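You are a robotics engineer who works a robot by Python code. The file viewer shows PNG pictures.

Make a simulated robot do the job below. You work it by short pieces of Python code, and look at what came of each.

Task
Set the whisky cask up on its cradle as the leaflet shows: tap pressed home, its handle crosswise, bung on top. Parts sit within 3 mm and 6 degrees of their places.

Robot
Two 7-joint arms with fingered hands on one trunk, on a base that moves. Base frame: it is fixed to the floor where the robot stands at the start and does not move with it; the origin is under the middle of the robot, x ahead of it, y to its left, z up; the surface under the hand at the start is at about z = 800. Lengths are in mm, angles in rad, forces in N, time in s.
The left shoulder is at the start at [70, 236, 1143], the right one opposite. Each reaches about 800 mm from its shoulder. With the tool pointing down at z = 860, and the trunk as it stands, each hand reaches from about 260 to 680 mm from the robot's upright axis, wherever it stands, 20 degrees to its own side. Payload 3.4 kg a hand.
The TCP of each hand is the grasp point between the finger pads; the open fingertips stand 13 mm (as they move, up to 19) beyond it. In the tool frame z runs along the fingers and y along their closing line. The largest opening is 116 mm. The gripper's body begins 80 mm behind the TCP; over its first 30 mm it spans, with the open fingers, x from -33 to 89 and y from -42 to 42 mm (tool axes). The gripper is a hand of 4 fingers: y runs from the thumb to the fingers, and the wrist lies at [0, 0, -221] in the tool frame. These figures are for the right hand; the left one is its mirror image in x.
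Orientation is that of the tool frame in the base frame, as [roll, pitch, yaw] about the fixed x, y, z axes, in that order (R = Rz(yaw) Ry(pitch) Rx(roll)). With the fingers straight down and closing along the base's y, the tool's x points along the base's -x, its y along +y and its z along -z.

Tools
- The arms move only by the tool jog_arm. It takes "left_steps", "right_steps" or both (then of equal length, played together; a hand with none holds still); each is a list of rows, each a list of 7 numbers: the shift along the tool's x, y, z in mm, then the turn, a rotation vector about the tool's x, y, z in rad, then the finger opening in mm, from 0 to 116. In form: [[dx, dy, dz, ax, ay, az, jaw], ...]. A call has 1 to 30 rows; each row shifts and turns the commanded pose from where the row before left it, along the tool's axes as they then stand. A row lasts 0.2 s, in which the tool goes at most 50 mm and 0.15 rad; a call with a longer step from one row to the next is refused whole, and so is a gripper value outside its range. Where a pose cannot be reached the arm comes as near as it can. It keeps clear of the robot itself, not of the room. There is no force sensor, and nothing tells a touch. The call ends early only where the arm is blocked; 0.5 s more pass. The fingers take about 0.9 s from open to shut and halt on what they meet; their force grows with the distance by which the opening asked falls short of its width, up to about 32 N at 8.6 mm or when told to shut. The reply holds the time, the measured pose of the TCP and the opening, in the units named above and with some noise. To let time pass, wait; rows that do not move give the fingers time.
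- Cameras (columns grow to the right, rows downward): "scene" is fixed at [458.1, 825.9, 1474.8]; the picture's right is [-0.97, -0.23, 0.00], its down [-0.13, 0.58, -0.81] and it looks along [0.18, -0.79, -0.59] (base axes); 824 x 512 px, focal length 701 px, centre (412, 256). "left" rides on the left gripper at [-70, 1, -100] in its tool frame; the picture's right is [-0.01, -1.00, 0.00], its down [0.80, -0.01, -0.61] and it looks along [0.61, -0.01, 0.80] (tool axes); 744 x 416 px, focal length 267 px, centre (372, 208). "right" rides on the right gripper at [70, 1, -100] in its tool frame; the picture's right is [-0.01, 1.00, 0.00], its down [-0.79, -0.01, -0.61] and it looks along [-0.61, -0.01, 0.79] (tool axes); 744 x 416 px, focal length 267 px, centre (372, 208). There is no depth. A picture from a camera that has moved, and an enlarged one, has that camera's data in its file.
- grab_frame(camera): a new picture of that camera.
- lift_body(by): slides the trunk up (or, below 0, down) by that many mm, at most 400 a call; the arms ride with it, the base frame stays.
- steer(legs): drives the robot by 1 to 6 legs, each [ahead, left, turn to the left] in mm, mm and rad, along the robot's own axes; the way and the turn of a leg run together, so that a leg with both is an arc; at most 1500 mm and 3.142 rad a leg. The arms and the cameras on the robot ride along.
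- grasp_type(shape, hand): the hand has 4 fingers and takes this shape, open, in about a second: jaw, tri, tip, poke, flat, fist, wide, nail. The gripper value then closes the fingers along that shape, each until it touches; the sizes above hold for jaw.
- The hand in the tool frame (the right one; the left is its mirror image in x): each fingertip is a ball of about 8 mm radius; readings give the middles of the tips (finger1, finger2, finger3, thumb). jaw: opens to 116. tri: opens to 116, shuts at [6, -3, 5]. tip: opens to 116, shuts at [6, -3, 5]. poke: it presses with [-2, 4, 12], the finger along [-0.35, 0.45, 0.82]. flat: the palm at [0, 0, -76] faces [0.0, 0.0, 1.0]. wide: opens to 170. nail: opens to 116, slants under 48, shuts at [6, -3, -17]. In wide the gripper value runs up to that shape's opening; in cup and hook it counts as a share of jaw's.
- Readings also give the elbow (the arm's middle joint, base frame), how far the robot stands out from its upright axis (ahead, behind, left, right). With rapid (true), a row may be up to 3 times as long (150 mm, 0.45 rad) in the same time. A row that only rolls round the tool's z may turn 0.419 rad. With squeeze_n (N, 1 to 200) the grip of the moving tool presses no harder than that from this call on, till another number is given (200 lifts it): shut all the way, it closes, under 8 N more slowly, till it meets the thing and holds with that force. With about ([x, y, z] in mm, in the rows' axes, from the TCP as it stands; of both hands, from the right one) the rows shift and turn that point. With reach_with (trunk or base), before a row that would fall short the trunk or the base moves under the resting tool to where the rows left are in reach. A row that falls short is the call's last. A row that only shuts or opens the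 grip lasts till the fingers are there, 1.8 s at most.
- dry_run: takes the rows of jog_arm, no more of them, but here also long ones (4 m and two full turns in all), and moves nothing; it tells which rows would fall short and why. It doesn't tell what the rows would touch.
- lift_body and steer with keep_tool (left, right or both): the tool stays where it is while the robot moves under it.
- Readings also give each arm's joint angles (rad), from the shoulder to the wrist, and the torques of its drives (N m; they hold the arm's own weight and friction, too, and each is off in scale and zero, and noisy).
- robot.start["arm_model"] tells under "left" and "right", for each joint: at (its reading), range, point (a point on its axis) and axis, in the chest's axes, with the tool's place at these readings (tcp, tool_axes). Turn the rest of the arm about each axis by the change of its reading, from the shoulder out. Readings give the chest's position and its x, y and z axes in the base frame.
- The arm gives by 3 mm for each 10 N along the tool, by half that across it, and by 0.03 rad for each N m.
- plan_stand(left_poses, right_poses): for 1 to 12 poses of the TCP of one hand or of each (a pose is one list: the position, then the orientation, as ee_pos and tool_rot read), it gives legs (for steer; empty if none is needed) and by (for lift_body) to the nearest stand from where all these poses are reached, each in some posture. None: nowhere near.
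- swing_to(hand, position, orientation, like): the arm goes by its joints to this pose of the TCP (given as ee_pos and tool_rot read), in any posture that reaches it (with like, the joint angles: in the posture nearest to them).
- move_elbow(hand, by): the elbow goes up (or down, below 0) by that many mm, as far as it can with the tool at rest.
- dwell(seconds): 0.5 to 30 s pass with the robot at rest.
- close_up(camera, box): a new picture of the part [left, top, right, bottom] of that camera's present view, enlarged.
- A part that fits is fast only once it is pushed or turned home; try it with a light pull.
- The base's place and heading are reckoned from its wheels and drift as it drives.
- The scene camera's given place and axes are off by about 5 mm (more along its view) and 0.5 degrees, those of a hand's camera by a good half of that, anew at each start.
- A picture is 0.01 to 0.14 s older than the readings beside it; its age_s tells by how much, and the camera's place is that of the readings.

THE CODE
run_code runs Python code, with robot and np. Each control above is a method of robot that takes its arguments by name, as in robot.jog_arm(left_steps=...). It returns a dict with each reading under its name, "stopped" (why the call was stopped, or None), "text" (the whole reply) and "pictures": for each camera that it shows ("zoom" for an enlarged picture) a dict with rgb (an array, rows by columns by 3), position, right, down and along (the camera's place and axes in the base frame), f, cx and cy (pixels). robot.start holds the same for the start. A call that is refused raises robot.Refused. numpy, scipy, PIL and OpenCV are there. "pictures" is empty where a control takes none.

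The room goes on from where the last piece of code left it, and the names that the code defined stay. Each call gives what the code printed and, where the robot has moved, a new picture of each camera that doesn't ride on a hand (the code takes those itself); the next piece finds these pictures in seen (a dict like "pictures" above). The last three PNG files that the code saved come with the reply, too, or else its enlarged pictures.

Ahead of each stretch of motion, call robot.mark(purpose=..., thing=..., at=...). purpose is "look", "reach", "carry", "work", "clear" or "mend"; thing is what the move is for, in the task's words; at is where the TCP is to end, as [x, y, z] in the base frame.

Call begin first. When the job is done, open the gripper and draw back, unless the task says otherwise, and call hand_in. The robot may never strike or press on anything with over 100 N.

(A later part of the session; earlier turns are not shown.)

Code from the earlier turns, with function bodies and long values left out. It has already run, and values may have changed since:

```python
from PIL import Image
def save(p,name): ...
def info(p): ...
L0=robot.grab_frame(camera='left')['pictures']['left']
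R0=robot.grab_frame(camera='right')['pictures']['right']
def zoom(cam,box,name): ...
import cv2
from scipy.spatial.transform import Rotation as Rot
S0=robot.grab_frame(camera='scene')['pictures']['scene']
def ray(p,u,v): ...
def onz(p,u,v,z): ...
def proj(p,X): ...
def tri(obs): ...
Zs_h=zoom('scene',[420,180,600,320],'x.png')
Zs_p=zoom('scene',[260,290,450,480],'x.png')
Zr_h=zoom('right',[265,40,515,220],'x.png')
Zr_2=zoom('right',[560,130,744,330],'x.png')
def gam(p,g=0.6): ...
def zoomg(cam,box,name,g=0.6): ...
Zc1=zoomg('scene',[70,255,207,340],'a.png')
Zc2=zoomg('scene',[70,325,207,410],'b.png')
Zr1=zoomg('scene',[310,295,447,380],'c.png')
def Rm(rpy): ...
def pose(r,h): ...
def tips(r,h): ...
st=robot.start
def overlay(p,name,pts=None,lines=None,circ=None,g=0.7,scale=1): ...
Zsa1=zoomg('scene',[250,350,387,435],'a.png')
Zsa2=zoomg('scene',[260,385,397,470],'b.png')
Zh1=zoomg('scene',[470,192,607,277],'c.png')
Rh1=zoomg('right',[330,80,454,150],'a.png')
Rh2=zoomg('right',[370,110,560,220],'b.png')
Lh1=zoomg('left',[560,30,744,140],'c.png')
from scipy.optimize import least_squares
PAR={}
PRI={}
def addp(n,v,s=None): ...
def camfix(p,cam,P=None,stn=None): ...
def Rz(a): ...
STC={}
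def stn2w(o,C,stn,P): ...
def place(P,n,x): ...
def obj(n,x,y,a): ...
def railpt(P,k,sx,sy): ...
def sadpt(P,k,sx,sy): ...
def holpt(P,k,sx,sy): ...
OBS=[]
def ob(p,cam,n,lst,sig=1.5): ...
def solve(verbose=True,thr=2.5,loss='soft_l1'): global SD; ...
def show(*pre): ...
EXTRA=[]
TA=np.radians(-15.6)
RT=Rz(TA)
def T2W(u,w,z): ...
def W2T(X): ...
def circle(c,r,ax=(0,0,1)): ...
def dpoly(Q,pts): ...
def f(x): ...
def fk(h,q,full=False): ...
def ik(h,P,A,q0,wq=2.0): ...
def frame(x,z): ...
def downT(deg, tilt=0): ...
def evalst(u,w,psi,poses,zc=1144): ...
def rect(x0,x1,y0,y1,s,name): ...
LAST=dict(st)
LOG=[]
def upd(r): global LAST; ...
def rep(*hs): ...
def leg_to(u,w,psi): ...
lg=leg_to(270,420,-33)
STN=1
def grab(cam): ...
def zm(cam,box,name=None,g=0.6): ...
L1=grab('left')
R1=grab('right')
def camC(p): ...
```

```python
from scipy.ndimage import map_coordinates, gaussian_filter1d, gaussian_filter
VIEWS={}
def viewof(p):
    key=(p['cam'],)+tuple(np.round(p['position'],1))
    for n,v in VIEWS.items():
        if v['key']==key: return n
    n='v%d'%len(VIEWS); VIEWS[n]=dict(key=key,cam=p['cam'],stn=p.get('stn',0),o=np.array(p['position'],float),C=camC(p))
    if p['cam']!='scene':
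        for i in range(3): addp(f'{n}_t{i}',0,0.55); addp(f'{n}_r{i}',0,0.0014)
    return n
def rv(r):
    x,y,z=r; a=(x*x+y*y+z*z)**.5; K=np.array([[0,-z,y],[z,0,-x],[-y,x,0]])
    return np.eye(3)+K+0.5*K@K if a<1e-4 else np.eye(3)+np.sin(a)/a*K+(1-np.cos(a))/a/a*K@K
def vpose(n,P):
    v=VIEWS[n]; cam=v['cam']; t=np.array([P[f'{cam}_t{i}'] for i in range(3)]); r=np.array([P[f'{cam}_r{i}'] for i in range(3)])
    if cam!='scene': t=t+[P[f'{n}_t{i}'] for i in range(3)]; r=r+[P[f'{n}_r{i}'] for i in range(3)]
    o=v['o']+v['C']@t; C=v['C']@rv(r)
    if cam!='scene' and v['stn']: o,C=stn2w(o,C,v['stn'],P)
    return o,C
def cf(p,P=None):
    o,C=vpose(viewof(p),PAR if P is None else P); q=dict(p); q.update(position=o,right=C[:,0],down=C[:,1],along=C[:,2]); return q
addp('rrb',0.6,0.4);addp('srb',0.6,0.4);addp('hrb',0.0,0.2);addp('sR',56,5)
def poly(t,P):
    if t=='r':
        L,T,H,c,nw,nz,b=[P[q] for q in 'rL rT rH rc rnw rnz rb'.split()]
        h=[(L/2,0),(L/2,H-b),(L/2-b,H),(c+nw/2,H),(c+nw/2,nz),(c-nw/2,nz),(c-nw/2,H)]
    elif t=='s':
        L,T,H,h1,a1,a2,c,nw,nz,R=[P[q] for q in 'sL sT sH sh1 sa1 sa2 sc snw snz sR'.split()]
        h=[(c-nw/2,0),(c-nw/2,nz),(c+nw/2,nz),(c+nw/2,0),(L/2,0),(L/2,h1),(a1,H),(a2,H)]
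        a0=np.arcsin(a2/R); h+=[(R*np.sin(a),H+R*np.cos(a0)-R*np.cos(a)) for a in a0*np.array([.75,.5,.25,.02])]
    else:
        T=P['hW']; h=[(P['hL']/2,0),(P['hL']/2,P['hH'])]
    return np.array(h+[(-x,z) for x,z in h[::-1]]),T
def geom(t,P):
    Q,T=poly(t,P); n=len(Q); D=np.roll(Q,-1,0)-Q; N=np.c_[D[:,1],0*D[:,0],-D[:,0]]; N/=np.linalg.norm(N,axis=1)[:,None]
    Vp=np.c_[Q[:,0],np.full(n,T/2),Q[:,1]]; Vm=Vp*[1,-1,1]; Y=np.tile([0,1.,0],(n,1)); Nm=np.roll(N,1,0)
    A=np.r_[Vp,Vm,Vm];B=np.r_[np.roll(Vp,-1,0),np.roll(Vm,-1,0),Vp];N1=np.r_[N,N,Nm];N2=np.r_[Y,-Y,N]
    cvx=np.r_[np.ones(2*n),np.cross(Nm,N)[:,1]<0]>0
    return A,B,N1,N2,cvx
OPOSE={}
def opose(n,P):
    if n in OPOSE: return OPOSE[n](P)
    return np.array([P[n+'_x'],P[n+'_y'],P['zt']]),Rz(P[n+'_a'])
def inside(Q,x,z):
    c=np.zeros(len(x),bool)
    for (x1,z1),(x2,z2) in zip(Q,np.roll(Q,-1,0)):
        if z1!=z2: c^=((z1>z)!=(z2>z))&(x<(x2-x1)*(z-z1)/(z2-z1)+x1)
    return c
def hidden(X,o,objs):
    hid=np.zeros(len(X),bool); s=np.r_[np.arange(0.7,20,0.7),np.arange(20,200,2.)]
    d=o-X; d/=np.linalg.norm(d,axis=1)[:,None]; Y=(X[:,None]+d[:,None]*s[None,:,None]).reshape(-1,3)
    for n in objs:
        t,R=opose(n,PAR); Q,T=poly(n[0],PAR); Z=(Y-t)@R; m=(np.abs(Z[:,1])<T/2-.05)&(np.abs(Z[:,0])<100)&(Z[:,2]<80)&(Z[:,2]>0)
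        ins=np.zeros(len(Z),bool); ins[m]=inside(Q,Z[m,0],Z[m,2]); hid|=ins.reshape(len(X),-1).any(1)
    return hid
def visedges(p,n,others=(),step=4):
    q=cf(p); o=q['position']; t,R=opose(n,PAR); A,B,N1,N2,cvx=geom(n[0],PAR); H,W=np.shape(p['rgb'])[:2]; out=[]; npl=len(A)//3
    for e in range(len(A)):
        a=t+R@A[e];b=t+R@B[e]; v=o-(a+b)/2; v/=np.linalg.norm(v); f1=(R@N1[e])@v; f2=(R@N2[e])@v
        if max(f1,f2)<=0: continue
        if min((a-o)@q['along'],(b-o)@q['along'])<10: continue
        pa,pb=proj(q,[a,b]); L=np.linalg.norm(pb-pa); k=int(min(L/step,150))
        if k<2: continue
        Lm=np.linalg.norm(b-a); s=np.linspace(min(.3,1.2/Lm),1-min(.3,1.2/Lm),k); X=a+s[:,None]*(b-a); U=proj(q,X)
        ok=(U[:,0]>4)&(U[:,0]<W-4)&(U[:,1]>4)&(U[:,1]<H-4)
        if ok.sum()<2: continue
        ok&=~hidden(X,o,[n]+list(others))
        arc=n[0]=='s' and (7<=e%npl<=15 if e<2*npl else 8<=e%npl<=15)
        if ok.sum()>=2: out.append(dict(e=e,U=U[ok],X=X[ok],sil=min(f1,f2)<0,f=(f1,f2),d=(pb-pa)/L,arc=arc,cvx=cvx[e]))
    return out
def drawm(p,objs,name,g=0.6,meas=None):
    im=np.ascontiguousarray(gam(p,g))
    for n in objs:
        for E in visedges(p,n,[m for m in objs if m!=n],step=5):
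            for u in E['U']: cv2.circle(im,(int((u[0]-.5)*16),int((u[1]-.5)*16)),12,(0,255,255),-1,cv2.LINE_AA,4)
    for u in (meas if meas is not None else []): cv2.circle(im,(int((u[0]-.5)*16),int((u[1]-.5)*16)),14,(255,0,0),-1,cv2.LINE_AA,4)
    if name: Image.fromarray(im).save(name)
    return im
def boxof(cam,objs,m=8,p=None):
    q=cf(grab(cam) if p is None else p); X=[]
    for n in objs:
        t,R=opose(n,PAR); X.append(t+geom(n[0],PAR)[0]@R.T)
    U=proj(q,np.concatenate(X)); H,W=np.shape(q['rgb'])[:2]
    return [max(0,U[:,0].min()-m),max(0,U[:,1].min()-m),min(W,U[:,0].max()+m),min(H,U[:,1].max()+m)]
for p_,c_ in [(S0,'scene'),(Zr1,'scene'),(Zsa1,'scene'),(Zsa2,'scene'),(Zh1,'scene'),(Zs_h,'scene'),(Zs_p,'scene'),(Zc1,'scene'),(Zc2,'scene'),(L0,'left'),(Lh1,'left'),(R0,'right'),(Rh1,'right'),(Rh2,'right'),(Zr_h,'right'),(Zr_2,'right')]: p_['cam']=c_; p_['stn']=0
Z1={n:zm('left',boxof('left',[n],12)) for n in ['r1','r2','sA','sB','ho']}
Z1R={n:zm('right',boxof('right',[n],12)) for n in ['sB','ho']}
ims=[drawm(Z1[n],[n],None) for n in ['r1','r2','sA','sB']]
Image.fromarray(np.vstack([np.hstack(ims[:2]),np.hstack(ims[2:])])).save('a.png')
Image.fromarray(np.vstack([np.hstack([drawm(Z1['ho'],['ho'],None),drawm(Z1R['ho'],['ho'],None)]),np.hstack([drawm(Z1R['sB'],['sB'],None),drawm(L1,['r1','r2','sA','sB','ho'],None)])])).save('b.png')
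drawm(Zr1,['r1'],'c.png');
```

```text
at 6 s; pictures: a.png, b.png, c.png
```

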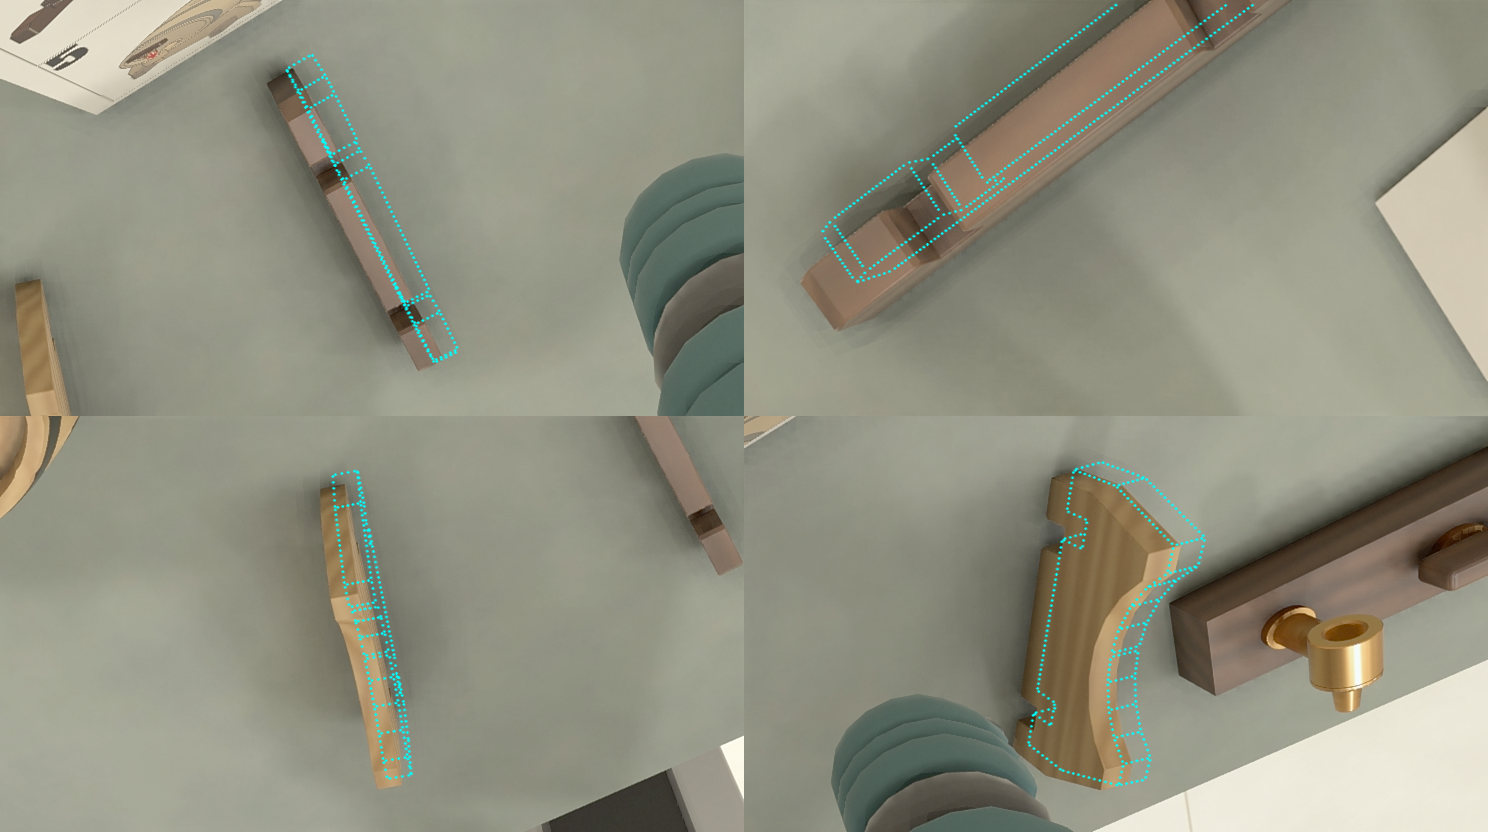

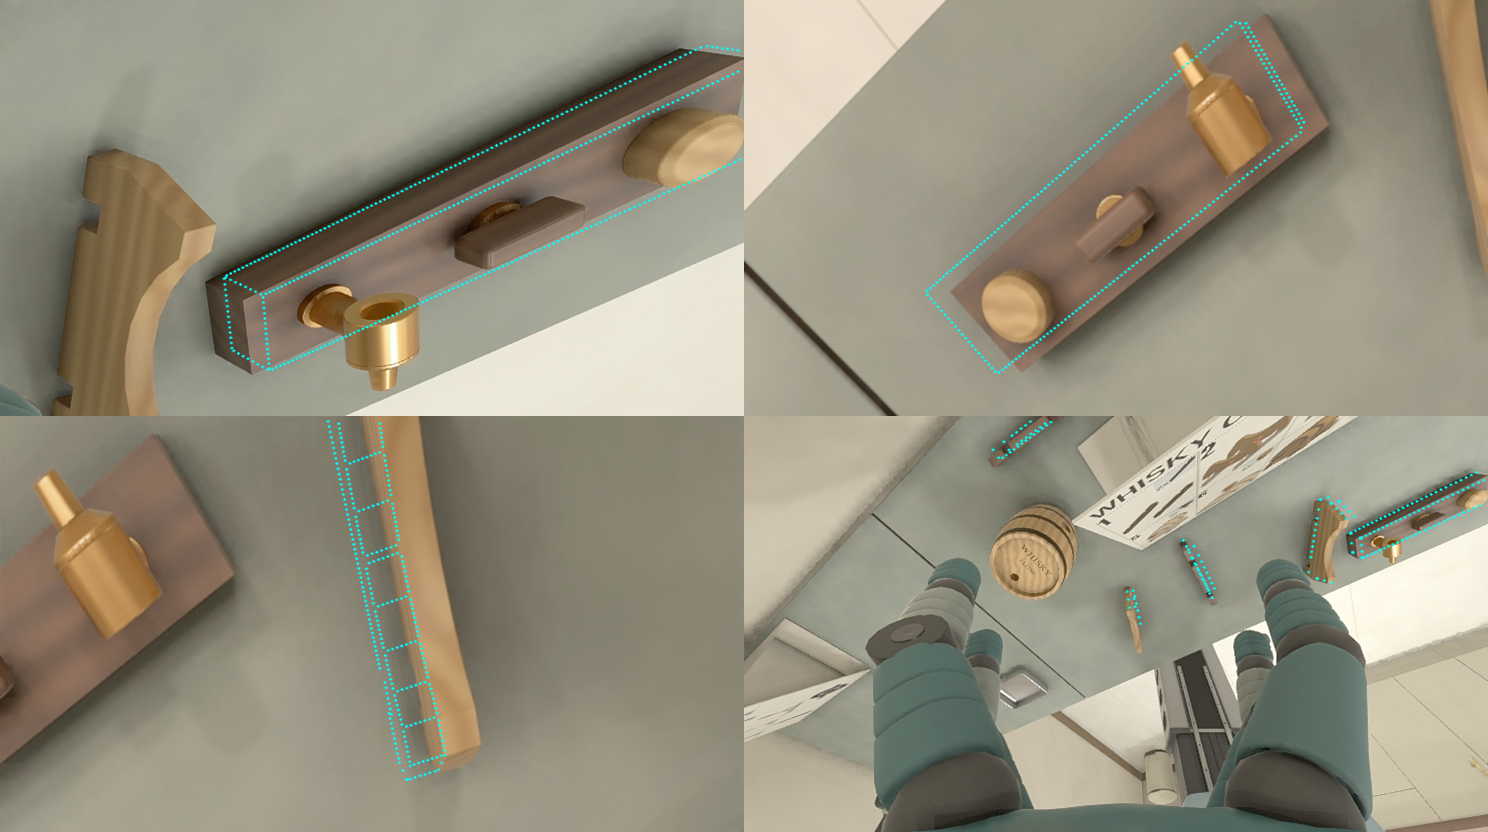

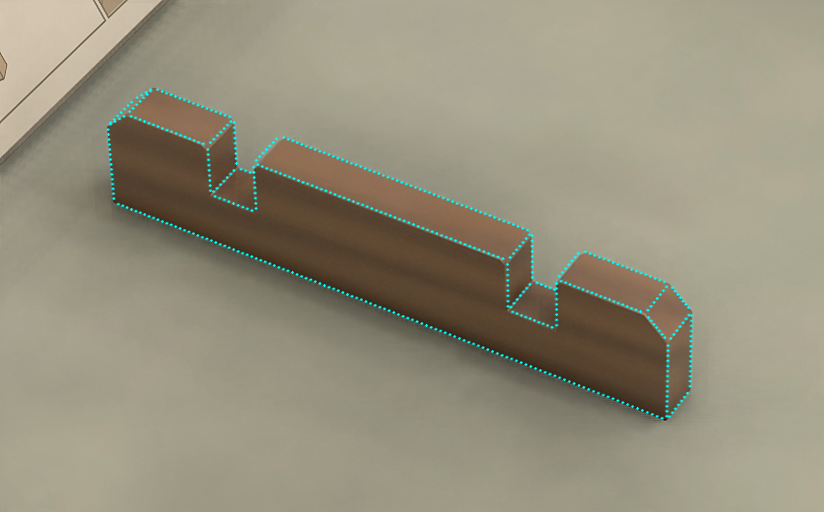

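```python
PTS=[];EDG={}
def norm(p,U): return (np.atleast_2d(U)-[p['cx'],p['cy']])/p['f']
def pob(p,n,lst,sig=2.0):
    fn={'r':railpt,'s':sadpt,'h':holpt}[n[0]]
    for k,sx,sy,u,v in lst: PTS.append((viewof(p),n,(lambda P,k=k,sx=sx,sy=sy,fn=fn:fn(P,k,sx,sy)),norm(p,[u,v])[0],sig/p['f']))
for p_,cam,fn,u,v,s,nm in OBS: PTS.append((viewof(p_),None,fn,norm(p_,[u,v])[0],3*s/p_['f']))
def measure(p,n,others=(),rng=5,interior=False,excl=None,sig=0.7,tag='',skip=()):
    im=np.asarray(p['rgb']).astype(float); ims=np.stack([gaussian_filter(im[...,c],0.7) for c in range(3)],-1)
    s=np.arange(-rng-3,rng+3.01,0.25); rows=[]; used=[]
    for E in visedges(p,n,others,step=2):
        if E['arc'] or E['e'] in skip or not (E['sil'] or interior): continue
        U=E['U']; nrm=np.array([-E['d'][1],E['d'][0]])
        if excl is not None:
            ok=~excl(U); U=U[ok]
        if len(U)<5: continue
        G=U[:,None]+s[None,:,None]*nrm-0.5
        pr=np.stack([map_coordinates(ims[...,c],[G[...,1],G[...,0]],order=1,mode='nearest') for c in range(3)],-1)
        k=max(1,min(6,len(U)//8)); res=[]
        for idx in np.array_split(np.arange(len(U)),k):
            m=pr[idx].mean(0); g=np.gradient(m,0.25,axis=0)
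            if E['sil']:
                ch=(m[:,0]-m[:,1])/(m[:,0]+m[:,1]+10); gc=np.abs(np.gradient(ch,0.25)); w=np.abs(s)<=rng
                if gc[w].max()<0.008: continue
                i0=np.argmax(gc*w); mag=np.linalg.norm(g,axis=1); w=np.abs(s-s[i0])<=1.5
            else: mag=np.linalg.norm(g,axis=1); w=np.abs(s)<=rng
            i=np.argmax(mag*w)
            if mag[i]<4 or abs(s[i])>rng-0.2: continue
            j=slice(max(i-5,0),i+6); ww=np.clip(mag[j]-0.6*mag[i],0,None); res.append(U[idx].mean(0)+nrm*(ww@s[j])/ww.sum())
        for q in res: rows.append((E['e'],*norm(p,q)[0],sig*(1 if E['sil'] else 2)*max(1,len(res)/2)**.5/p['f'],E['sil'] and E['cvx'])); used.append(q)
    if rows: EDG[(id(p),n,tag)]=(viewof(p),n,np.array(rows),p)
    return used
def edgeres(v,n,rows,P,vp=None,gm=None):
    o,C=vp or vpose(v,P); t,R=opose(n,P); A,B,N1,N2,_=gm or geom(n[0],P); e=rows[:,0].astype(int); M=C.T@R; tt=C.T@(t-o)
    a=A[e]@M.T+tt;b=B[e]@M.T+tt; m=np.cross(a,b); m/=np.linalg.norm(m,axis=1)[:,None]
    m1=((N1[e]@M.T)*m).sum(1); m2=((N2[e]@M.T)*m).sum(1); sg=np.sign(m1+m2); m*=sg[:,None]
    c12=(N1[e]*N2[e]).sum(1); ins=P[n[0]+'rb']*(np.abs(m1+m2)/(1+c12+1e-6)-1)*rows[:,4]
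    x=np.c_[rows[:,1:3],np.ones(len(e))]; zc=(a[:,2]+b[:,2])/2
    return ((x*m).sum(1)+ins/zc)/np.hypot(m[:,0],m[:,1])/rows[:,3]
def solve(free=None,verbose=True,nfev=15):
    names=[n for n in PAR if free is None or n.startswith(tuple(free))]; P0=dict(PAR)
    if free is None: eds=list(EDG.values()); pts=PTS
    else:
        def act(v,n): return any(k.startswith((v+'_',str(n)+'_',f"st{VIEWS[v]['stn']}_")) for k in names)
        eds=[E for E in EDG.values() if act(E[0],E[1])]; pts=[q for q in PTS if act(q[0],q[1])]
    pri=[(n,)+PRI[n] for n in names if n in PRI]
    def res(x):
        P=dict(P0); P.update(zip(names,x)); vp={}; gm={}; out=[]
        for v,n,rows,_ in eds:
            if v not in vp: vp[v]=vpose(v,P)
            if n[0] not in gm: gm[n[0]]=geom(n[0],P)
            out.append(edgeres(v,n,rows,P,vp[v],gm[n[0]]))
        for v,n,fn,xy,s in pts:
            if v not in vp: vp[v]=vpose(v,P)
            X=np.array(fn(P))
            if n is not None: t,R=opose(n,P); X=t+R@X
            c=vp[v][1].T@(X-vp[v][0]); out.append((c[:2]/c[2]-xy)/s)
        for e in EXTRA: out.append(np.atleast_1d(e(P)))
        o=np.concatenate(out); o=np.sign(o)*1.5*np.sqrt(np.log1p((o/1.5)**2))*(1) if ROB else o
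        return np.r_[o,[(P[n]-m)/s for n,m,s in pri]]
    x=np.array([PAR[n] for n in names]); sc=np.array([0.01 if (n.endswith('_a') or '_r' in n) else 1 for n in names])
    r=least_squares(res,x,x_scale=sc,max_nfev=nfev,ftol=1e-4); PAR.update(zip(names,r.x))
    J=r.jac*sc; SD.update(zip(names,sc*np.sqrt(np.diag(np.linalg.pinv(J.T@J)))))
    if verbose: print('rms',np.sqrt((r.fun**2).mean()).round(2),[(v,n,len(rows),round(float(np.median(np.abs(edgeres(v,n,rows,PAR)))),2)) for v,n,rows,_ in eds][-14:])
ROB=False
pob(Z1['ho'],'ho',[('top',1,-1,244,296),('bot',1,-1,206,283),('top',1,1,252,375)],3)
pob(Z1R['ho'],'ho',[('top',1,-1,1329-744,124),('top',1,1,1267-744,14),('top',-1,1,951-744,290),('top',-1,-1,1022-744,372)],3)
pob(Z1['r1'],'r1',[('bot',1,1,267,80),('bev0',-1,1,417,370)],3)
pob(Z1['sA'],'sA',[('bot',1,1,320,489-416),('to',1,1,331,599-416)],3)
pob(Z1['r2'],'r2',[('bev0',1,-1,800-744,283),('bev0',1,1,836-744,330)][:0],3)
pob(Z1['r2'],'r2',[('bev0',1,-1,800-744,283),('bev0',1,1,836-744,330)],3)
solve(); show('st1','r2','zt')
ims=[drawm(Z1[n],[n],None) for n in ['r1','r2','sA','sB']]
Image.fromarray(np.vstack([np.hstack(ims[:2]),np.hstack(ims[2:])])).save('a.png')
```

```text
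rms 0.28 []
zt=802.81±2.64, r2_x=1036.64±3.55, r2_y=145.89±3.10, r2_a=70.19±0.97, st1_x=-2.48±2.47, st1_y=-9.91±2.18, st1_a=-0.79±0.28
at 6 s; pictures: a.png
```

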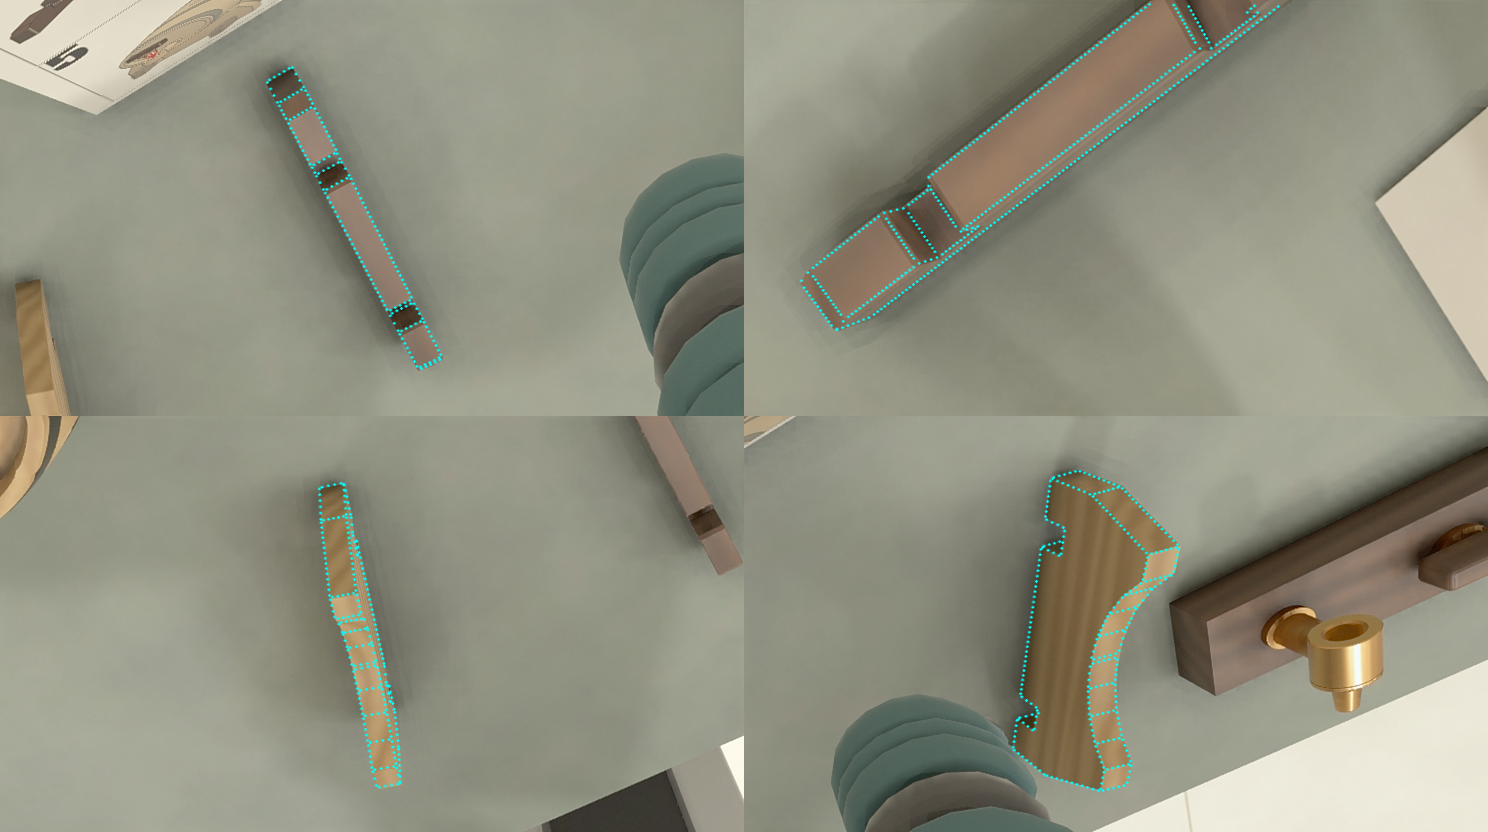

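```python
import time
ROB=True
def box_ex(*bs): return lambda U: np.any([(U[:,0]>b[0])&(U[:,0]<b[2])&(U[:,1]>b[1])&(U[:,1]<b[3]) for b in bs],0)
JOBS=[(Zr1,'r1',None),(Zsa1,'sA',None),(Zsa2,'sA',None),(Zh1,'ho',box_ex((0,0,425,512))),(Rh2,'sB',None),(Lh1,'sB',box_ex((300,100,420,240))),(Lh1,'ho',box_ex((315,0,400,245),(440,310,744,416),(560,220,744,416))),
 (Zr_h,'ho',box_ex((380,130,455,260))),(Z1['r1'],'r1',None),(Z1['r2'],'r2',None),(Z1['sA'],'sA',None),(Z1['sB'],'sB',None),(Z1['ho'],'ho',box_ex((330,280,430,400),(640,80,744,220))),(Z1R['ho'],'ho',box_ex((420,30,470,100),(225,290,290,350))),(Z1R['sB'],'sB',None)]
t0=time.time()
for it in range(2):
    M=[measure(p,n,rng=4,excl=ex) for p,n,ex in JOBS]; solve()
print(time.time()-t0); show('scene','left','right','zt','r','s','h')
drawm(Zr1,[],'a.png',meas=M[0]); 
Zk=zm('left',[225,80,355,190],'b.png')
```

```text
rms 0.42 [('v2', 'sA', 41, 0.07), ('v2', 'sA', 49, 0.09), ('v2', 'ho', 12, 0.06), ('v3', 'sB', 35, 0.12), ('v4', 'sB', 25, 0.14), ('v4', 'ho', 19, 0.1), ('v3', 'ho', 23, 0.13), ('v0', 'r1', 36, 0.48), ('v0', 'r2', 31, 0.49), ('v0', 'sA', 27, 0.22), ('v0', 'sB', 31, 0.09), ('v0', 'ho', 21, 0.22), ('v1', 'ho', 18, 0.06), ('v1', 'sB', 15, 0.53)]
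rms 0.44 [('v2', 'sA', 43, 0.17), ('v2', 'sA', 52, 0.12), ('v2', 'ho', 12, 0.03), ('v3', 'sB', 36, 0.16), ('v4', 'sB', 26, 0.12), ('v4', 'ho', 17, 0.1), ('v3', 'ho', 23, 0.16), ('v0', 'r1', 36, 0.46), ('v0', 'r2', 31, 0.41), ('v0', 'sA', 27, 0.2), ('v0', 'sB', 31, 0.1), ('v0', 'ho', 21, 0.17), ('v1', 'ho', 21, 0.09), ('v1', 'sB', 17, 0.5)]
4.9411680698394775
scene_t0=3.34±2.38, scene_r0=0.65±0.06, scene_t1=-0.37±1.92, scene_r1=-0.06±0.12, scene_t2=0.94±3.38, scene_r2=-0.52±0.10, left_t0=-1.31±1.67, left_r0=0.24±0.10, left_t1=-0.50±1.58, left_r1=-0.16±0.11, left_t2=-0.68±1.58, left_r2=0.30±0.13, right_t0=-0.94±1.83, right_r0=0.10±0.13, right_t1=-0.54±1.64, right_r1=0.05±0.13, right_t2=1.24±1.58, right_r2=-0.04±0.13, zt=804.78±2.24, rL=149.81±0.65, rT=11.88±0.10, rH=29.32±0.24, rc=40.05±0.18, rnw=13.42±0.20, rnz=14.28±0.26, rb=5.75±0.20, sL=140.23±0.59, sT=11.89±0.13, sH=69.50±0.35, sh1=29.52±0.44, sa1=56.01±0.25, sa2=44.62±0.42, sc=45.15±0.20, snw=13.34±0.18, snz=14.95±0.15, hL=179.83±0.77, hW=44.06±0.23, hH=25.87±0.30, r1_x=670.14±1.72, r1_y=129.39±1.67, r1_a=-15.51±0.16, r2_x=1034.79±2.70, r2_y=146.37±2.14, r2_a=70.34±0.16, sA_x=699.42±1.81, sA_y=287.73±1.83, sA_a=-36.23±0.15, sB_x=563.26±1.66, sB_y=-51.96±1.77, sB_a=-32.43±0.15, ho_x=480.89±1.75, ho_y=-176.85±2.03, ho_a=74.43±0.15, st1_x=-4.00±1.98, st1_y=-8.65±1.73, st1_a=-0.56±0.10, rrb=0.00±0.21, srb=0.28±0.20, hrb=-0.09±0.18, sR=56.00±5.00
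at 6 s; pictures: a.png, b.png
```

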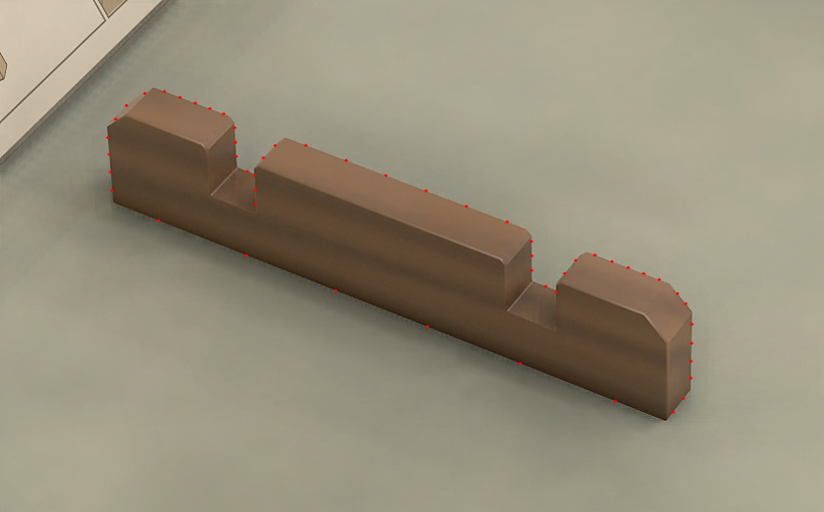

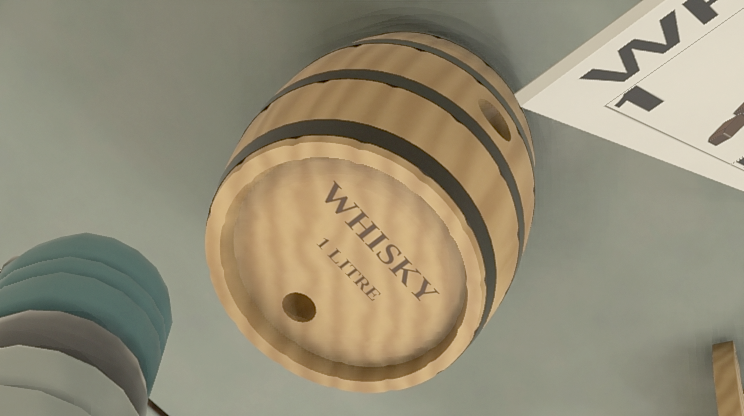

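```python
for n,v in dict(rL=150,rc=40,sL=140,sc=45,hL=180,hW=44,hH=26,rT=12,sT=12).items(): PRI[n]=(v,0.05)
solve(); show('scene','left','right','zt','r','s','h')
def snap(p,Q,rng=4,step=3,mode='rgb',thr=5):
    im=np.asarray(p['rgb']).astype(float); ims=np.stack([gaussian_filter(im[...,c],0.8) for c in range(3)],-1); H,W=im.shape[:2]
    s=np.arange(-rng-2,rng+2.01,0.25); out=[]
    for i in range(1,len(Q)-1,step):
        if not(6<Q[i,0]<W-6 and 6<Q[i,1]<H-6): continue
        d=Q[i+1]-Q[i-1]; d/=np.linalg.norm(d); n=np.array([-d[1],d[0]]); G=Q[i]+s[None,:,None]*n+np.array([-2,-1,0,1,2])[:,None,None]*d-.5
        m=np.stack([map_coordinates(ims[...,c],[G[...,1],G[...,0]],order=1,mode='nearest').mean(0) for c in range(3)],-1)
        mag=np.linalg.norm(np.gradient(m,.25,axis=0),axis=1); k=np.argmax(mag*(np.abs(s)<=rng))
        if mag[k]<thr or abs(s[k])>rng-.2: continue
        j=slice(max(k-5,0),k+6); w=np.clip(mag[j]-.6*mag[k],0,None); out.append(Q[i]+n*(w@s[j])/w.sum())
    return np.array(out)
c1=cf(Zc1);c2=cf(Zc2);k1=cf(Zk); zt=PAR['zt']
def kf(x):
    cx,cy,a,H,ro,ri,dep,e,rb=x; c=np.array([cx,cy,zt]); b=np.array([np.cos(a),np.sin(a),0]); Z=np.array([0,0,1.])
    return np.r_[dpoly(proj(c1,circle(c+Z*H,ro)),[(88,240),(430,40),(280,343),(200,99),(540,62),(150,318)]),
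      dpoly(proj(c1,circle(c+Z*H,ri)),[(117,243),(420,54),(583,150),(280,327),(200,121),(500,262)]),
      dpoly(proj(c1,circle(c+Z*(H-dep),ri)),[(430,91),(300,112),(200,172),(540,120)]),
      dpoly(proj(c2,circle(c,ro)),[(450,470),(380,464),(550,455),(650,410)]),
      dpoly(proj(k1,circle(c+Z*H,ro)),[(205,245),(378,392),(300,372),(230,312),(440,376),(320,144)]),
      dpoly(proj(k1,circle(c+Z*H,ri)),[(220,245),(320,157),(467,295),(378,377)]),
      (proj(c1,c+Z*(H-dep)-b*e)[0]-[253,294]),(proj(k1,c+Z*(H-dep)-b*e)[0]-[299,307]),(proj(k1,c+Z*H/2+b*rb)[0]-[495,120]),(rb-56.6)*3,(H-150)*3]
r=least_squares(kf,[938,259,np.radians(-108),150,50,44,10,27,57]); print(r.x,np.degrees(r.x[2]),np.round(r.fun,1)); ck=r.x
print('cask T',W2T([ck[0],ck[1],0]),np.degrees(ck[2]-TA))
for n in ['r1','r2','sA','sB','ho']: print(n,W2T([PAR[n+'_x'],PAR[n+'_y'],0]),np.degrees(PAR[n+'_a']-TA))
l1=cf(L1); print('leaflet corner',W2T(tri([(cf(S0),168,152),(l1,329,106)])[0]),'wall',W2T(onz(l1,127,97,zt)),W2T(onz(l1,215,0,zt)), 'foot',W2T(onz(l1,333,32,zt)))
```

```text
rms 0.45 [('v2', 'sA', 43, 0.12), ('v2', 'sA', 52, 0.12), ('v2', 'ho', 12, 0.02), ('v3', 'sB', 36, 0.14), ('v4', 'sB', 26, 0.12), ('v4', 'ho', 17, 0.05), ('v3', 'ho', 23, 0.1), ('v0', 'r1', 36, 0.49), ('v0', 'r2', 31, 0.33), ('v0', 'sA', 27, 0.16), ('v0', 'sB', 31, 0.13), ('v0', 'ho', 21, 0.21), ('v1', 'ho', 21, 0.12), ('v1', 'sB', 17, 0.55)]
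scene_t0=3.61±2.35, scene_r0=0.66±0.06, scene_t1=-0.36±1.77, scene_r1=-0.07±0.12, scene_t2=1.13±1.71, scene_r2=-0.53±0.10, left_t0=-1.03±1.59, left_r0=0.26±0.10, left_t1=-0.39±1.57, left_r1=-0.18±0.11, left_t2=-0.62±1.53, left_r2=0.30±0.12, right_t0=-0.62±1.60, right_r0=0.12±0.13, right_t1=-0.39±1.62, right_r1=0.01±0.12, right_t2=1.35±1.57, right_r2=-0.06±0.13, zt=804.83±1.50, rL=149.99±0.05, rT=11.98±0.04, rH=29.45±0.19, rc=40.02±0.04, rnw=13.25±0.18, rnz=14.41±0.24, rb=5.88±0.17, sL=140.01±0.05, sT=11.98±0.05, sH=69.48±0.18, sh1=29.62±0.42, sa1=56.01±0.11, sa2=44.58±0.39, sc=45.03±0.04, snw=13.27±0.15, snz=14.97±0.13, hL=179.99±0.05, hW=44.00±0.05, hH=25.99±0.05, r1_x=669.97±1.58, r1_y=129.40±1.67, r1_a=-15.48±0.16, r2_x=1034.44±1.63, r2_y=146.52±2.12, r2_a=70.35±0.16, sA_x=699.19±1.63, sA_y=287.68±1.70, sA_a=-36.20±0.15, sB_x=563.18±1.64, sB_y=-51.92±1.62, sB_a=-32.45±0.15, ho_x=480.89±1.75, ho_y=-176.79±1.62, ho_a=74.43±0.15, st1_x=-4.18±1.55, st1_y=-8.53±1.68, st1_a=-0.52±0.10, rrb=0.26±0.16, srb=0.38±0.13, hrb=-0.01±0.15, sR=56.00±5.00
[936.8  258.34  -1.83 149.74  49.16  43.63   9.35  27.75  56.96] -104.78841078600396 [ 0.8  0.1 -1.7  0.9 -2.  -3.   2.9  1.8  1.9  0.9 -1.1 -0.2  0.9  1.6 -6.3 -4.5  0.5  0.7  3.   6.3  0.2 -1.1 -4.3 -3.3  2.2 -1.4  1.3  2.   0.2
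 -3.8  2.6  5.4  1.2 -2.   0.7  3.3  1.1 -0.8]
cask T [832.82 500.75   0.  ] -89.18841078600397
r1 [610.49 304.8    0.  ] 0.11655372035176409
r2 [956.93 419.3    0.  ] 85.95369398035128
sA [596.07 465.11   0.  ] -20.601923968344206
sB [556.4  101.45   0.  ] -16.8461446205944
ho [510.72 -40.96   0.  ] 90.03019712821919
leaflet corner [ 865.25  374.69 1068.38] wall [1029.59  735.1   804.83] [1030.67  494.61  804.83] foot [906.85 376.74 804.83]
at 6 s; pictures: none, as the robot has not moved
```

```python
from scipy.spatial.transform import Slerp
from scipy.interpolate import PchipInterpolator
def b2w(p,R): return stn2w(np.array(p,float),R,STN,PAR) if STN else (np.array(p,float),R)
def w2b(p,R):
    if not STN: return p,R
    c=STC[STN]; Q=Rz(PAR[f'st{STN}_a']); return c+Q.T@(p-c-[PAR[f'st{STN}_x'],PAR[f'st{STN}_y'],0]),Q.T@R
def b2t(p,R): p,R=b2w(p,R); return RT.T@p,RT.T@R
def t2b(p,R): return w2b(RT@np.array(p,float),RT@R)
def nowT(h): return b2t(*pose(LAST,h))
def objT(n):
    t,R=opose(n,PAR); return RT.T@t,RT.T@R
def hdg(R): return np.degrees(np.arctan2(R[1,0],R[0,0]))
JAW={'left':116,'right':116}
def plan(start,wps,v=45,wv=0.13,ease=True,n=None):
    Ps=np.array([start[0]]+[np.array(w[0],float) for w in wps]); Rs=Rot.from_matrix([start[1]]+[w[1] for w in wps])
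    c=np.r_[0,np.cumsum(np.maximum(np.maximum(np.linalg.norm(np.diff(Ps,axis=0),axis=1)/v,(Rs[:-1].inv()*Rs[1:]).magnitude()/wv),1e-3))]
    fp=PchipInterpolator(c,Ps); fr=Slerp(c,Rs); N=n or max(1,int(np.ceil(c[-1]+(1.5 if ease and c[-1]>1 else 0))))
    while True:
        w=np.ones(N)
        if ease and N>=4: w[0]=.55;w[-1]=.35;w[-2]=.75
        s=np.clip(np.r_[0,np.cumsum(w)/w.sum()]*c[-1],0,c[-1]); P=fp(s); R=fr(s).as_matrix()
        rows=np.array([np.r_[R[i].T@(P[i+1]-P[i]),Rot.from_matrix(R[i].T@R[i+1]).as_rotvec()] for i in range(N)])
        if np.linalg.norm(rows[:,:3],axis=1).max()<49.5 and np.linalg.norm(rows[:,3:],axis=1).max()<0.148: return rows,P,R
        N+=1
def mkrows(h,wps,jaw=None,start=None,**k):
    rows,P,R=plan(start or nowT(h),wps,**k); j=JAW[h] if jaw is None else jaw
    js=[j(i,len(rows)) for i in range(len(rows))] if callable(j) else [j]*len(rows)
    return [[float(x) for x in r]+[float(a)] for r,a in zip(rows,js)]
def run(left=None,right=None,dry=False,**k):
    a={}
    if left: a['left_steps']=left
    if right: a['right_steps']=right
    if dry: r=robot.dry_run(**a); print(len(left or right),'rows:',r['text']); return r
    r=upd(robot.jog_arm(**a,**k))
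    for h,x in (('left',left),('right',right)):
        if x: JAW[h]=x[-1][6]
    ex=[l for l in r['text'].split('\n') if not l.startswith(('t:','left_','right_','trunk travel','robot x','stands out','chest'))]
    if ex: print(ex)
    return r
def rep(*hs):
    for h in hs or ('left','right'):
        p,R=nowT(h); print(h,'T',p,'hdg %.2f'%hdg(R),'x',R[:,0].round(3).tolist(),'z',R[:,2].round(3).tolist(),'grip',LAST[h+'_grip_width'],'\n   q',np.array(LAST[h+'_joint angles']),'tq',np.array(LAST[h+'_joint torques']),'elbow',b2t(LAST[h+'_elbow'],np.eye(3))[0].round())
    print('t',LAST['t'],'chest z',LAST['chest position'][2])
def mark(pu,th_,pT): robot.mark(purpose=pu,thing=th_,at=t2b(pT,np.eye(3))[0].round().tolist())
t,R=objT('r2'); G=downT(hdg(R),-12); g=t+[0,0,23]; pre=g-G[:,2]*95
print(g,pre,G)
rows=mkrows('left',[(g-G[:,2]*320+[-25,0,0],G),(g-G[:,2]*230,G),(pre,G)],jaw=44)
run(left=rows,dry=True)
print(plan(nowT('left'),[(g-G[:,2]*320+[-25,0,0],G),(g-G[:,2]*230,G),(pre,G)])[1])
```

```text
[956.93 419.3  827.83] [958.32 439.   920.76] [[ 0.07  1.   -0.01]
 [ 0.98 -0.07 -0.21]
 [-0.21  0.   -0.98]]
16 rows: every row is in reach
left fingertips at the last pose, as now bent (base frame): [[1100.0, 137.0, 920.0], [1112.0, 172.0, 912.0], [987.0, 215.0, 912.0], [975.0, 180.0, 920.0]]
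[[ 841.8   347.37 1191.7 ]
 [ 847.55  365.33 1191.52]
 [ 858.01  394.31 1190.29]
 [ 868.45  418.78 1187.85]
 [ 878.9   439.   1184.19]
 [ 889.34  455.23 1179.28]
 [ 899.78  467.71 1173.11]
 [ 910.21  476.72 1165.64]
 [ 920.65  482.49 1156.87]
 [ 931.08  485.3  1146.76]
 [ 942.31  484.25 1130.77]
 [ 955.43  475.16 1089.15]
 [ 960.3   465.36 1045.07]
 [ 960.21  456.96 1005.44]
 [ 959.72  448.47  965.37]
 [ 958.89  442.03  935.02]
 [ 958.32  439.    920.76]]
at 6 s; pictures: scene
```

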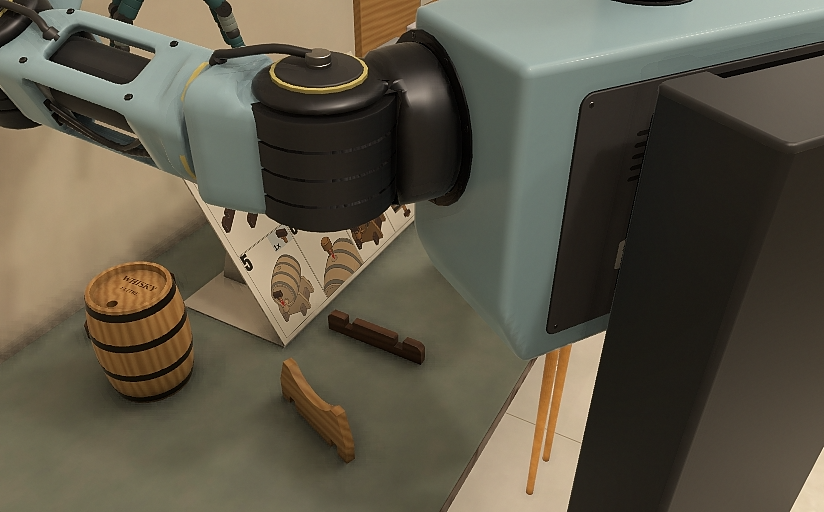

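```python
r=run(left=rows+[[0,0,95,0,0,0,44]],dry=True)
if 'every row' in r['text']:
    mark('reach','second rail',g); run(left=rows); rep('left'); print(LAST['left_fingertips'])
    L2=grab('left'); drawm(L2,['r2'],'a.png')
```

```text
17 rows: every row is in reach
left fingertips at the last pose, as now bent (base frame): [[1094.0, 118.0, 827.0], [1106.0, 153.0, 819.0], [981.0, 196.0, 819.0], [969.0, 161.0, 827.0]]
["left joints allow a turn about the tool's z of: [0.349, -5.411]"]
left T [958.12 438.06 921.4 ] hdg 86.01 x [0.068, 0.975, -0.209] z [-0.017, -0.209, -0.978] grip 42.6 
   q [ 1.19  0.98 -1.38  1.14 -1.54  1.24 -2.52] tq [11.55  3.73  6.38  0.92  0.09  0.15  0.05] elbow [ 721.  665. 1205.]
t 10.5 chest z 1265.0
[[-19.5, 29.8, 5.1], [19.3, 30.4, 5.6], [19.2, -29.9, 4.8], [-19.2, -30.0, 4.6]]
at 11 s; pictures: scene, a.png
```

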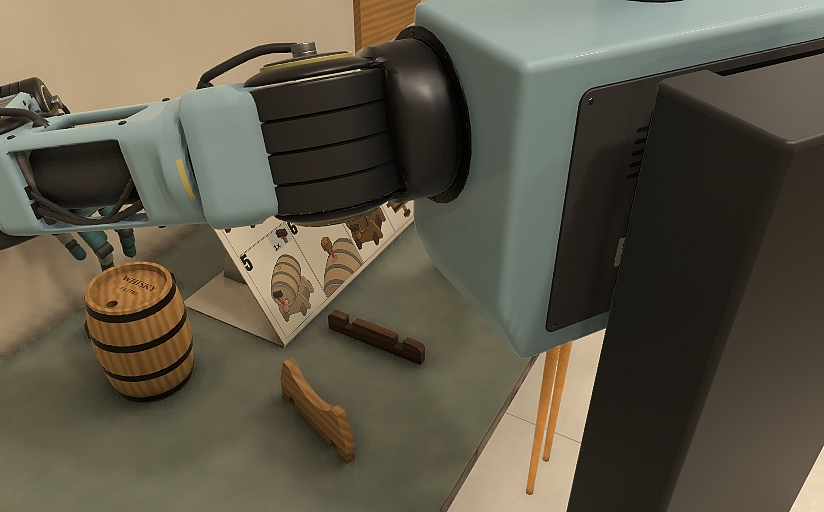

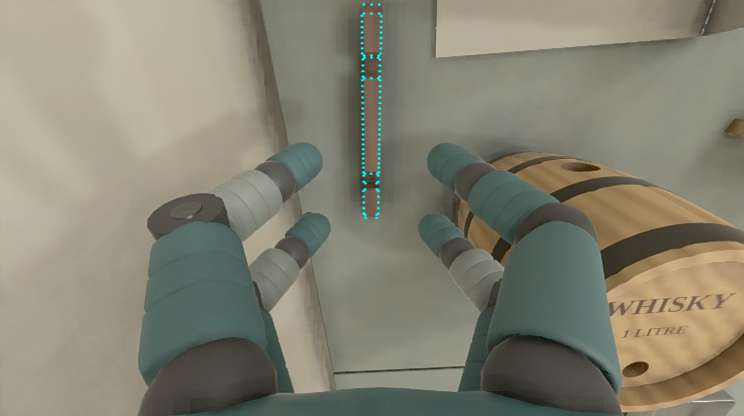

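```python
Za=zm('left',[290,0,455,112]);Zb=zm('left',[285,110,460,230])
Zkk=zm('left',[450,130,744,416])
for it in range(2):
    m=[measure(z,'r2',rng=8 if it==0 else 4) for z in (Za,Zb)]; solve()
show('left','zt','r2','st1','rH','rn')
Image.fromarray(np.hstack([drawm(Za,['r2'],None,meas=m[0]),drawm(Zb,['r2'],None,meas=m[1])])).save('a.png')
t,R=objT('r2'); G=downT(hdg(R),-12); g=t+[0,0,22]; print(g,hdg(R)); rep('left')
```

```text
rms 0.47 [('v2', 'ho', 12, 0.03), ('v3', 'sB', 36, 0.14), ('v4', 'sB', 26, 0.13), ('v4', 'ho', 17, 0.06), ('v3', 'ho', 23, 0.1), ('v0', 'r1', 36, 0.49), ('v0', 'r2', 31, 0.46), ('v0', 'sA', 27, 0.17), ('v0', 'sB', 31, 0.14), ('v0', 'ho', 21, 0.14), ('v1', 'ho', 21, 0.1), ('v1', 'sB', 17, 0.5), ('v5', 'r2', 42, 0.39), ('v5', 'r2', 36, 0.37)]
rms 0.46 [('v2', 'ho', 12, 0.04), ('v3', 'sB', 36, 0.14), ('v4', 'sB', 26, 0.13), ('v4', 'ho', 17, 0.06), ('v3', 'ho', 23, 0.1), ('v0', 'r1', 36, 0.48), ('v0', 'r2', 31, 0.48), ('v0', 'sA', 27, 0.17), ('v0', 'sB', 31, 0.14), ('v0', 'ho', 21, 0.13), ('v1', 'ho', 21, 0.1), ('v1', 'sB', 17, 0.5), ('v5', 'r2', 44, 0.36), ('v5', 'r2', 36, 0.33)]
left_t0=-1.05±0.87, left_r0=0.33±0.09, left_t1=0.53±1.15, left_r1=-0.14±0.10, left_t2=0.02±1.32, left_r2=0.28±0.12, zt=804.98±1.46, rH=29.62±0.19, rnw=12.99±0.14, rnz=14.59±0.23, r2_x=1033.59±1.03, r2_y=146.37±1.52, r2_a=70.33±0.15, st1_x=-4.15±1.26, st1_y=-9.03±1.39, st1_a=-0.51±0.10
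[956.15 418.93 826.98] 85.93055446932208
left T [958.23 437.67 921.4 ] hdg 86.03 x [0.068, 0.975, -0.209] z [-0.017, -0.209, -0.978] grip 42.6 
   q [ 1.19  0.98 -1.38  1.14 -1.54  1.24 -2.52] tq [11.55  3.73  6.38  0.92  0.09  0.15  0.05] elbow [ 721.  664. 1205.]
t 10.5 chest z 1265.0
at 11 s; pictures: a.png
```

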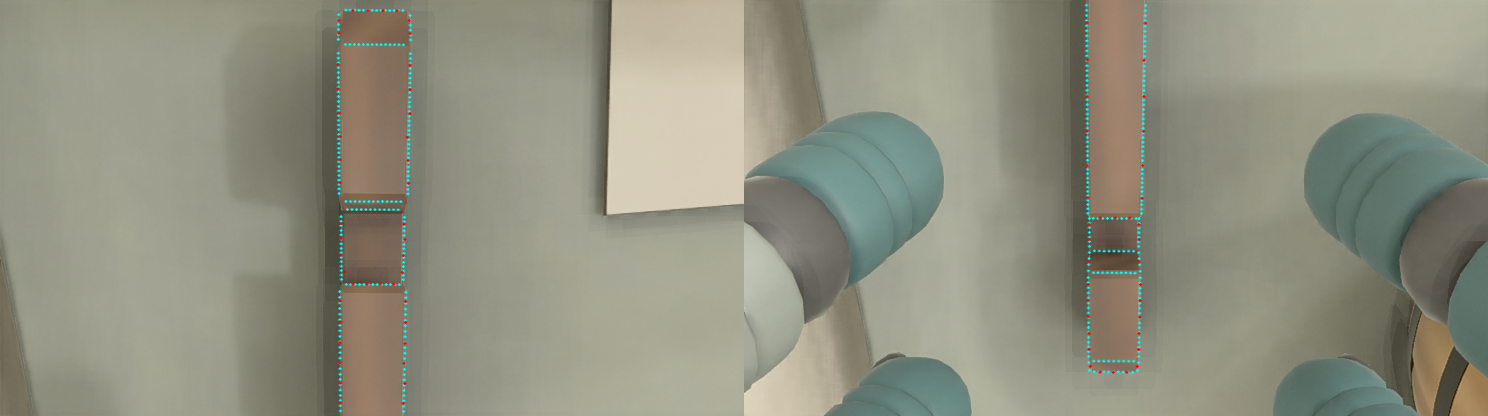

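```python
mark('reach','second rail',g)
run(left=mkrows('left',[(g,G)],jaw=30,v=35)); rep('left')
def grip(h,jaw,sq=None):
    k={} if sq is None else dict(squeeze_n=sq)
    run(**{h:[[0,0,0,0,0,0,jaw]]},**k); print(h,'grip',LAST[h+'_grip_width'],LAST[h+'_fingertips'])
L3=grab('left'); drawm(L3,['r2'],'a.png')
```

```text
["left joints allow a turn about the tool's z of: [0.349, -5.585]"]
left T [956.36 419.24 826.2 ] hdg 85.97 x [0.069, 0.975, -0.213] z [-0.014, -0.213, -0.977] grip 29.1 
   q [ 1.05  0.78 -1.4   0.86 -1.53  1.07 -2.63] tq [11.26  4.34  5.06  0.84  0.06  0.02  0.06] elbow [ 717.  621. 1162.]
t 12.0 chest z 1265.0
at 12 s; pictures: scene, a.png
```

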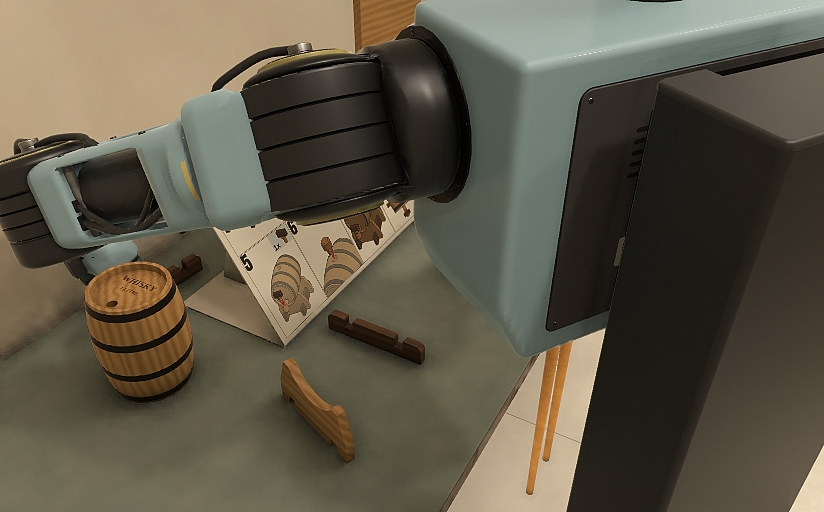

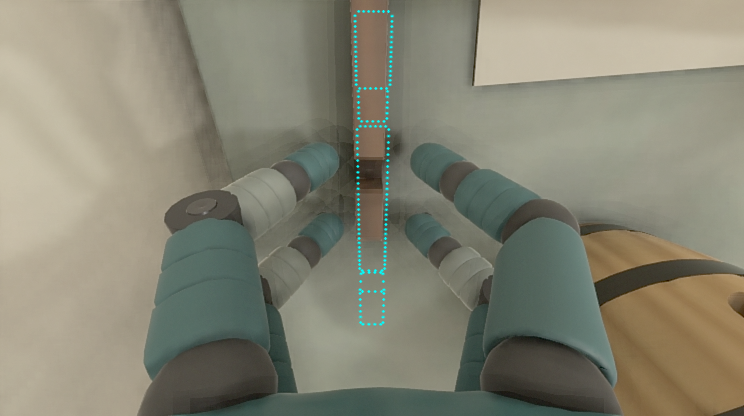

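```python
# add the notch lead-in bevels to the models
addp('rch',1.2,0.3);addp('sch',1.2,0.5)
def poly(t,P):
    if t=='r':
        L,T,H,c,nw,nz,b,ch=[P[q] for q in 'rL rT rH rc rnw rnz rb rch'.split()]
        h=[(L/2,0),(L/2,H-b),(L/2-b,H),(c+nw/2+ch,H),(c+nw/2,H-ch),(c+nw/2,nz),(c-nw/2,nz),(c-nw/2,H-ch),(c-nw/2-ch,H)]
    elif t=='s':
        L,T,H,h1,a1,a2,c,nw,nz,R=[P[q] for q in 'sL sT sH sh1 sa1 sa2 sc snw snz sR'.split()]
        h=[(c-nw/2,0),(c-nw/2,nz),(c+nw/2,nz),(c+nw/2,0),(L/2,0),(L/2,h1),(a1,H),(a2,H)]
        a0=np.arcsin(a2/R); h+=[(R*np.sin(a),H+R*np.cos(a0)-R*np.cos(a)) for a in a0*np.array([.75,.5,.25,.02])]
    else:
        T=P['hW']; h=[(P['hL']/2,0),(P['hL']/2,P['hH'])]
    return np.array(h+[(-x,z) for x,z in h[::-1]]),T
for k in [k for k in EDG if k[1][0]=='r']:
    p_=EDG.pop(k)[3]; measure(p_,k[1],rng=4)
solve(); show('r','left')
l3=cf(L3); e=onz(l3,370,238,PAR['zt']+23.6); t,R=opose('r2',PAR); c=e-R[:,0]*75
obj('r3',c[0],c[1],PAR['r2_a']); print(objT('r3')[0])
Za=zm('left',[290,0,455,112]);Zb=zm('left',[255,110,490,245])
Sa=zm('scene',[100,230,237,315]); Sb=zm('scene',[270,295,440,470])
Image.fromarray(np.hstack([drawm(Za,['r3'],None),drawm(Zb,['r3'],None)])).save('a.png')
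Image.fromarray(np.hstack([drawm(Sa,['r3'],None),drawm(Sb,['r1','sA'],None)])).save('b.png')
R3=grab('right'); drawm(R3,['ho','sB','r1'],'c.png');
```

```text
rms 0.43 [('v3', 'sB', 36, 0.15), ('v4', 'sB', 26, 0.12), ('v4', 'ho', 17, 0.07), ('v3', 'ho', 23, 0.1), ('v0', 'sA', 27, 0.15), ('v0', 'sB', 31, 0.13), ('v0', 'ho', 21, 0.17), ('v1', 'ho', 21, 0.1), ('v1', 'sB', 17, 0.49), ('v2', 'r1', 49, 0.1), ('v0', 'r1', 37, 0.5), ('v0', 'r2', 32, 0.17), ('v5', 'r2', 42, 0.33), ('v5', 'r2', 36, 0.25)]
left_t0=-1.16±0.86, left_r0=0.29±0.09, left_t1=0.24±1.14, left_r1=-0.13±0.10, left_t2=-0.06±1.32, left_r2=0.29±0.12, right_t0=-0.64±1.18, right_r0=0.13±0.13, right_t1=-0.63±1.47, right_r1=0.02±0.12, right_t2=0.93±1.35, right_r2=-0.07±0.12, rL=150.00±0.05, rT=11.97±0.03, rH=29.86±0.18, rc=40.01±0.04, rnw=12.68±0.14, rnz=14.75±0.23, rb=6.14±0.17, r1_x=669.50±1.05, r1_y=129.34±1.03, r1_a=-15.46±0.15, r2_x=1033.53±1.03, r2_y=146.50±1.52, r2_a=70.33±0.15, rrb=0.56±0.14, rch=1.32±0.20
[953.18 362.79 805.06]
at 12 s; pictures: a.png, b.png, c.png
```

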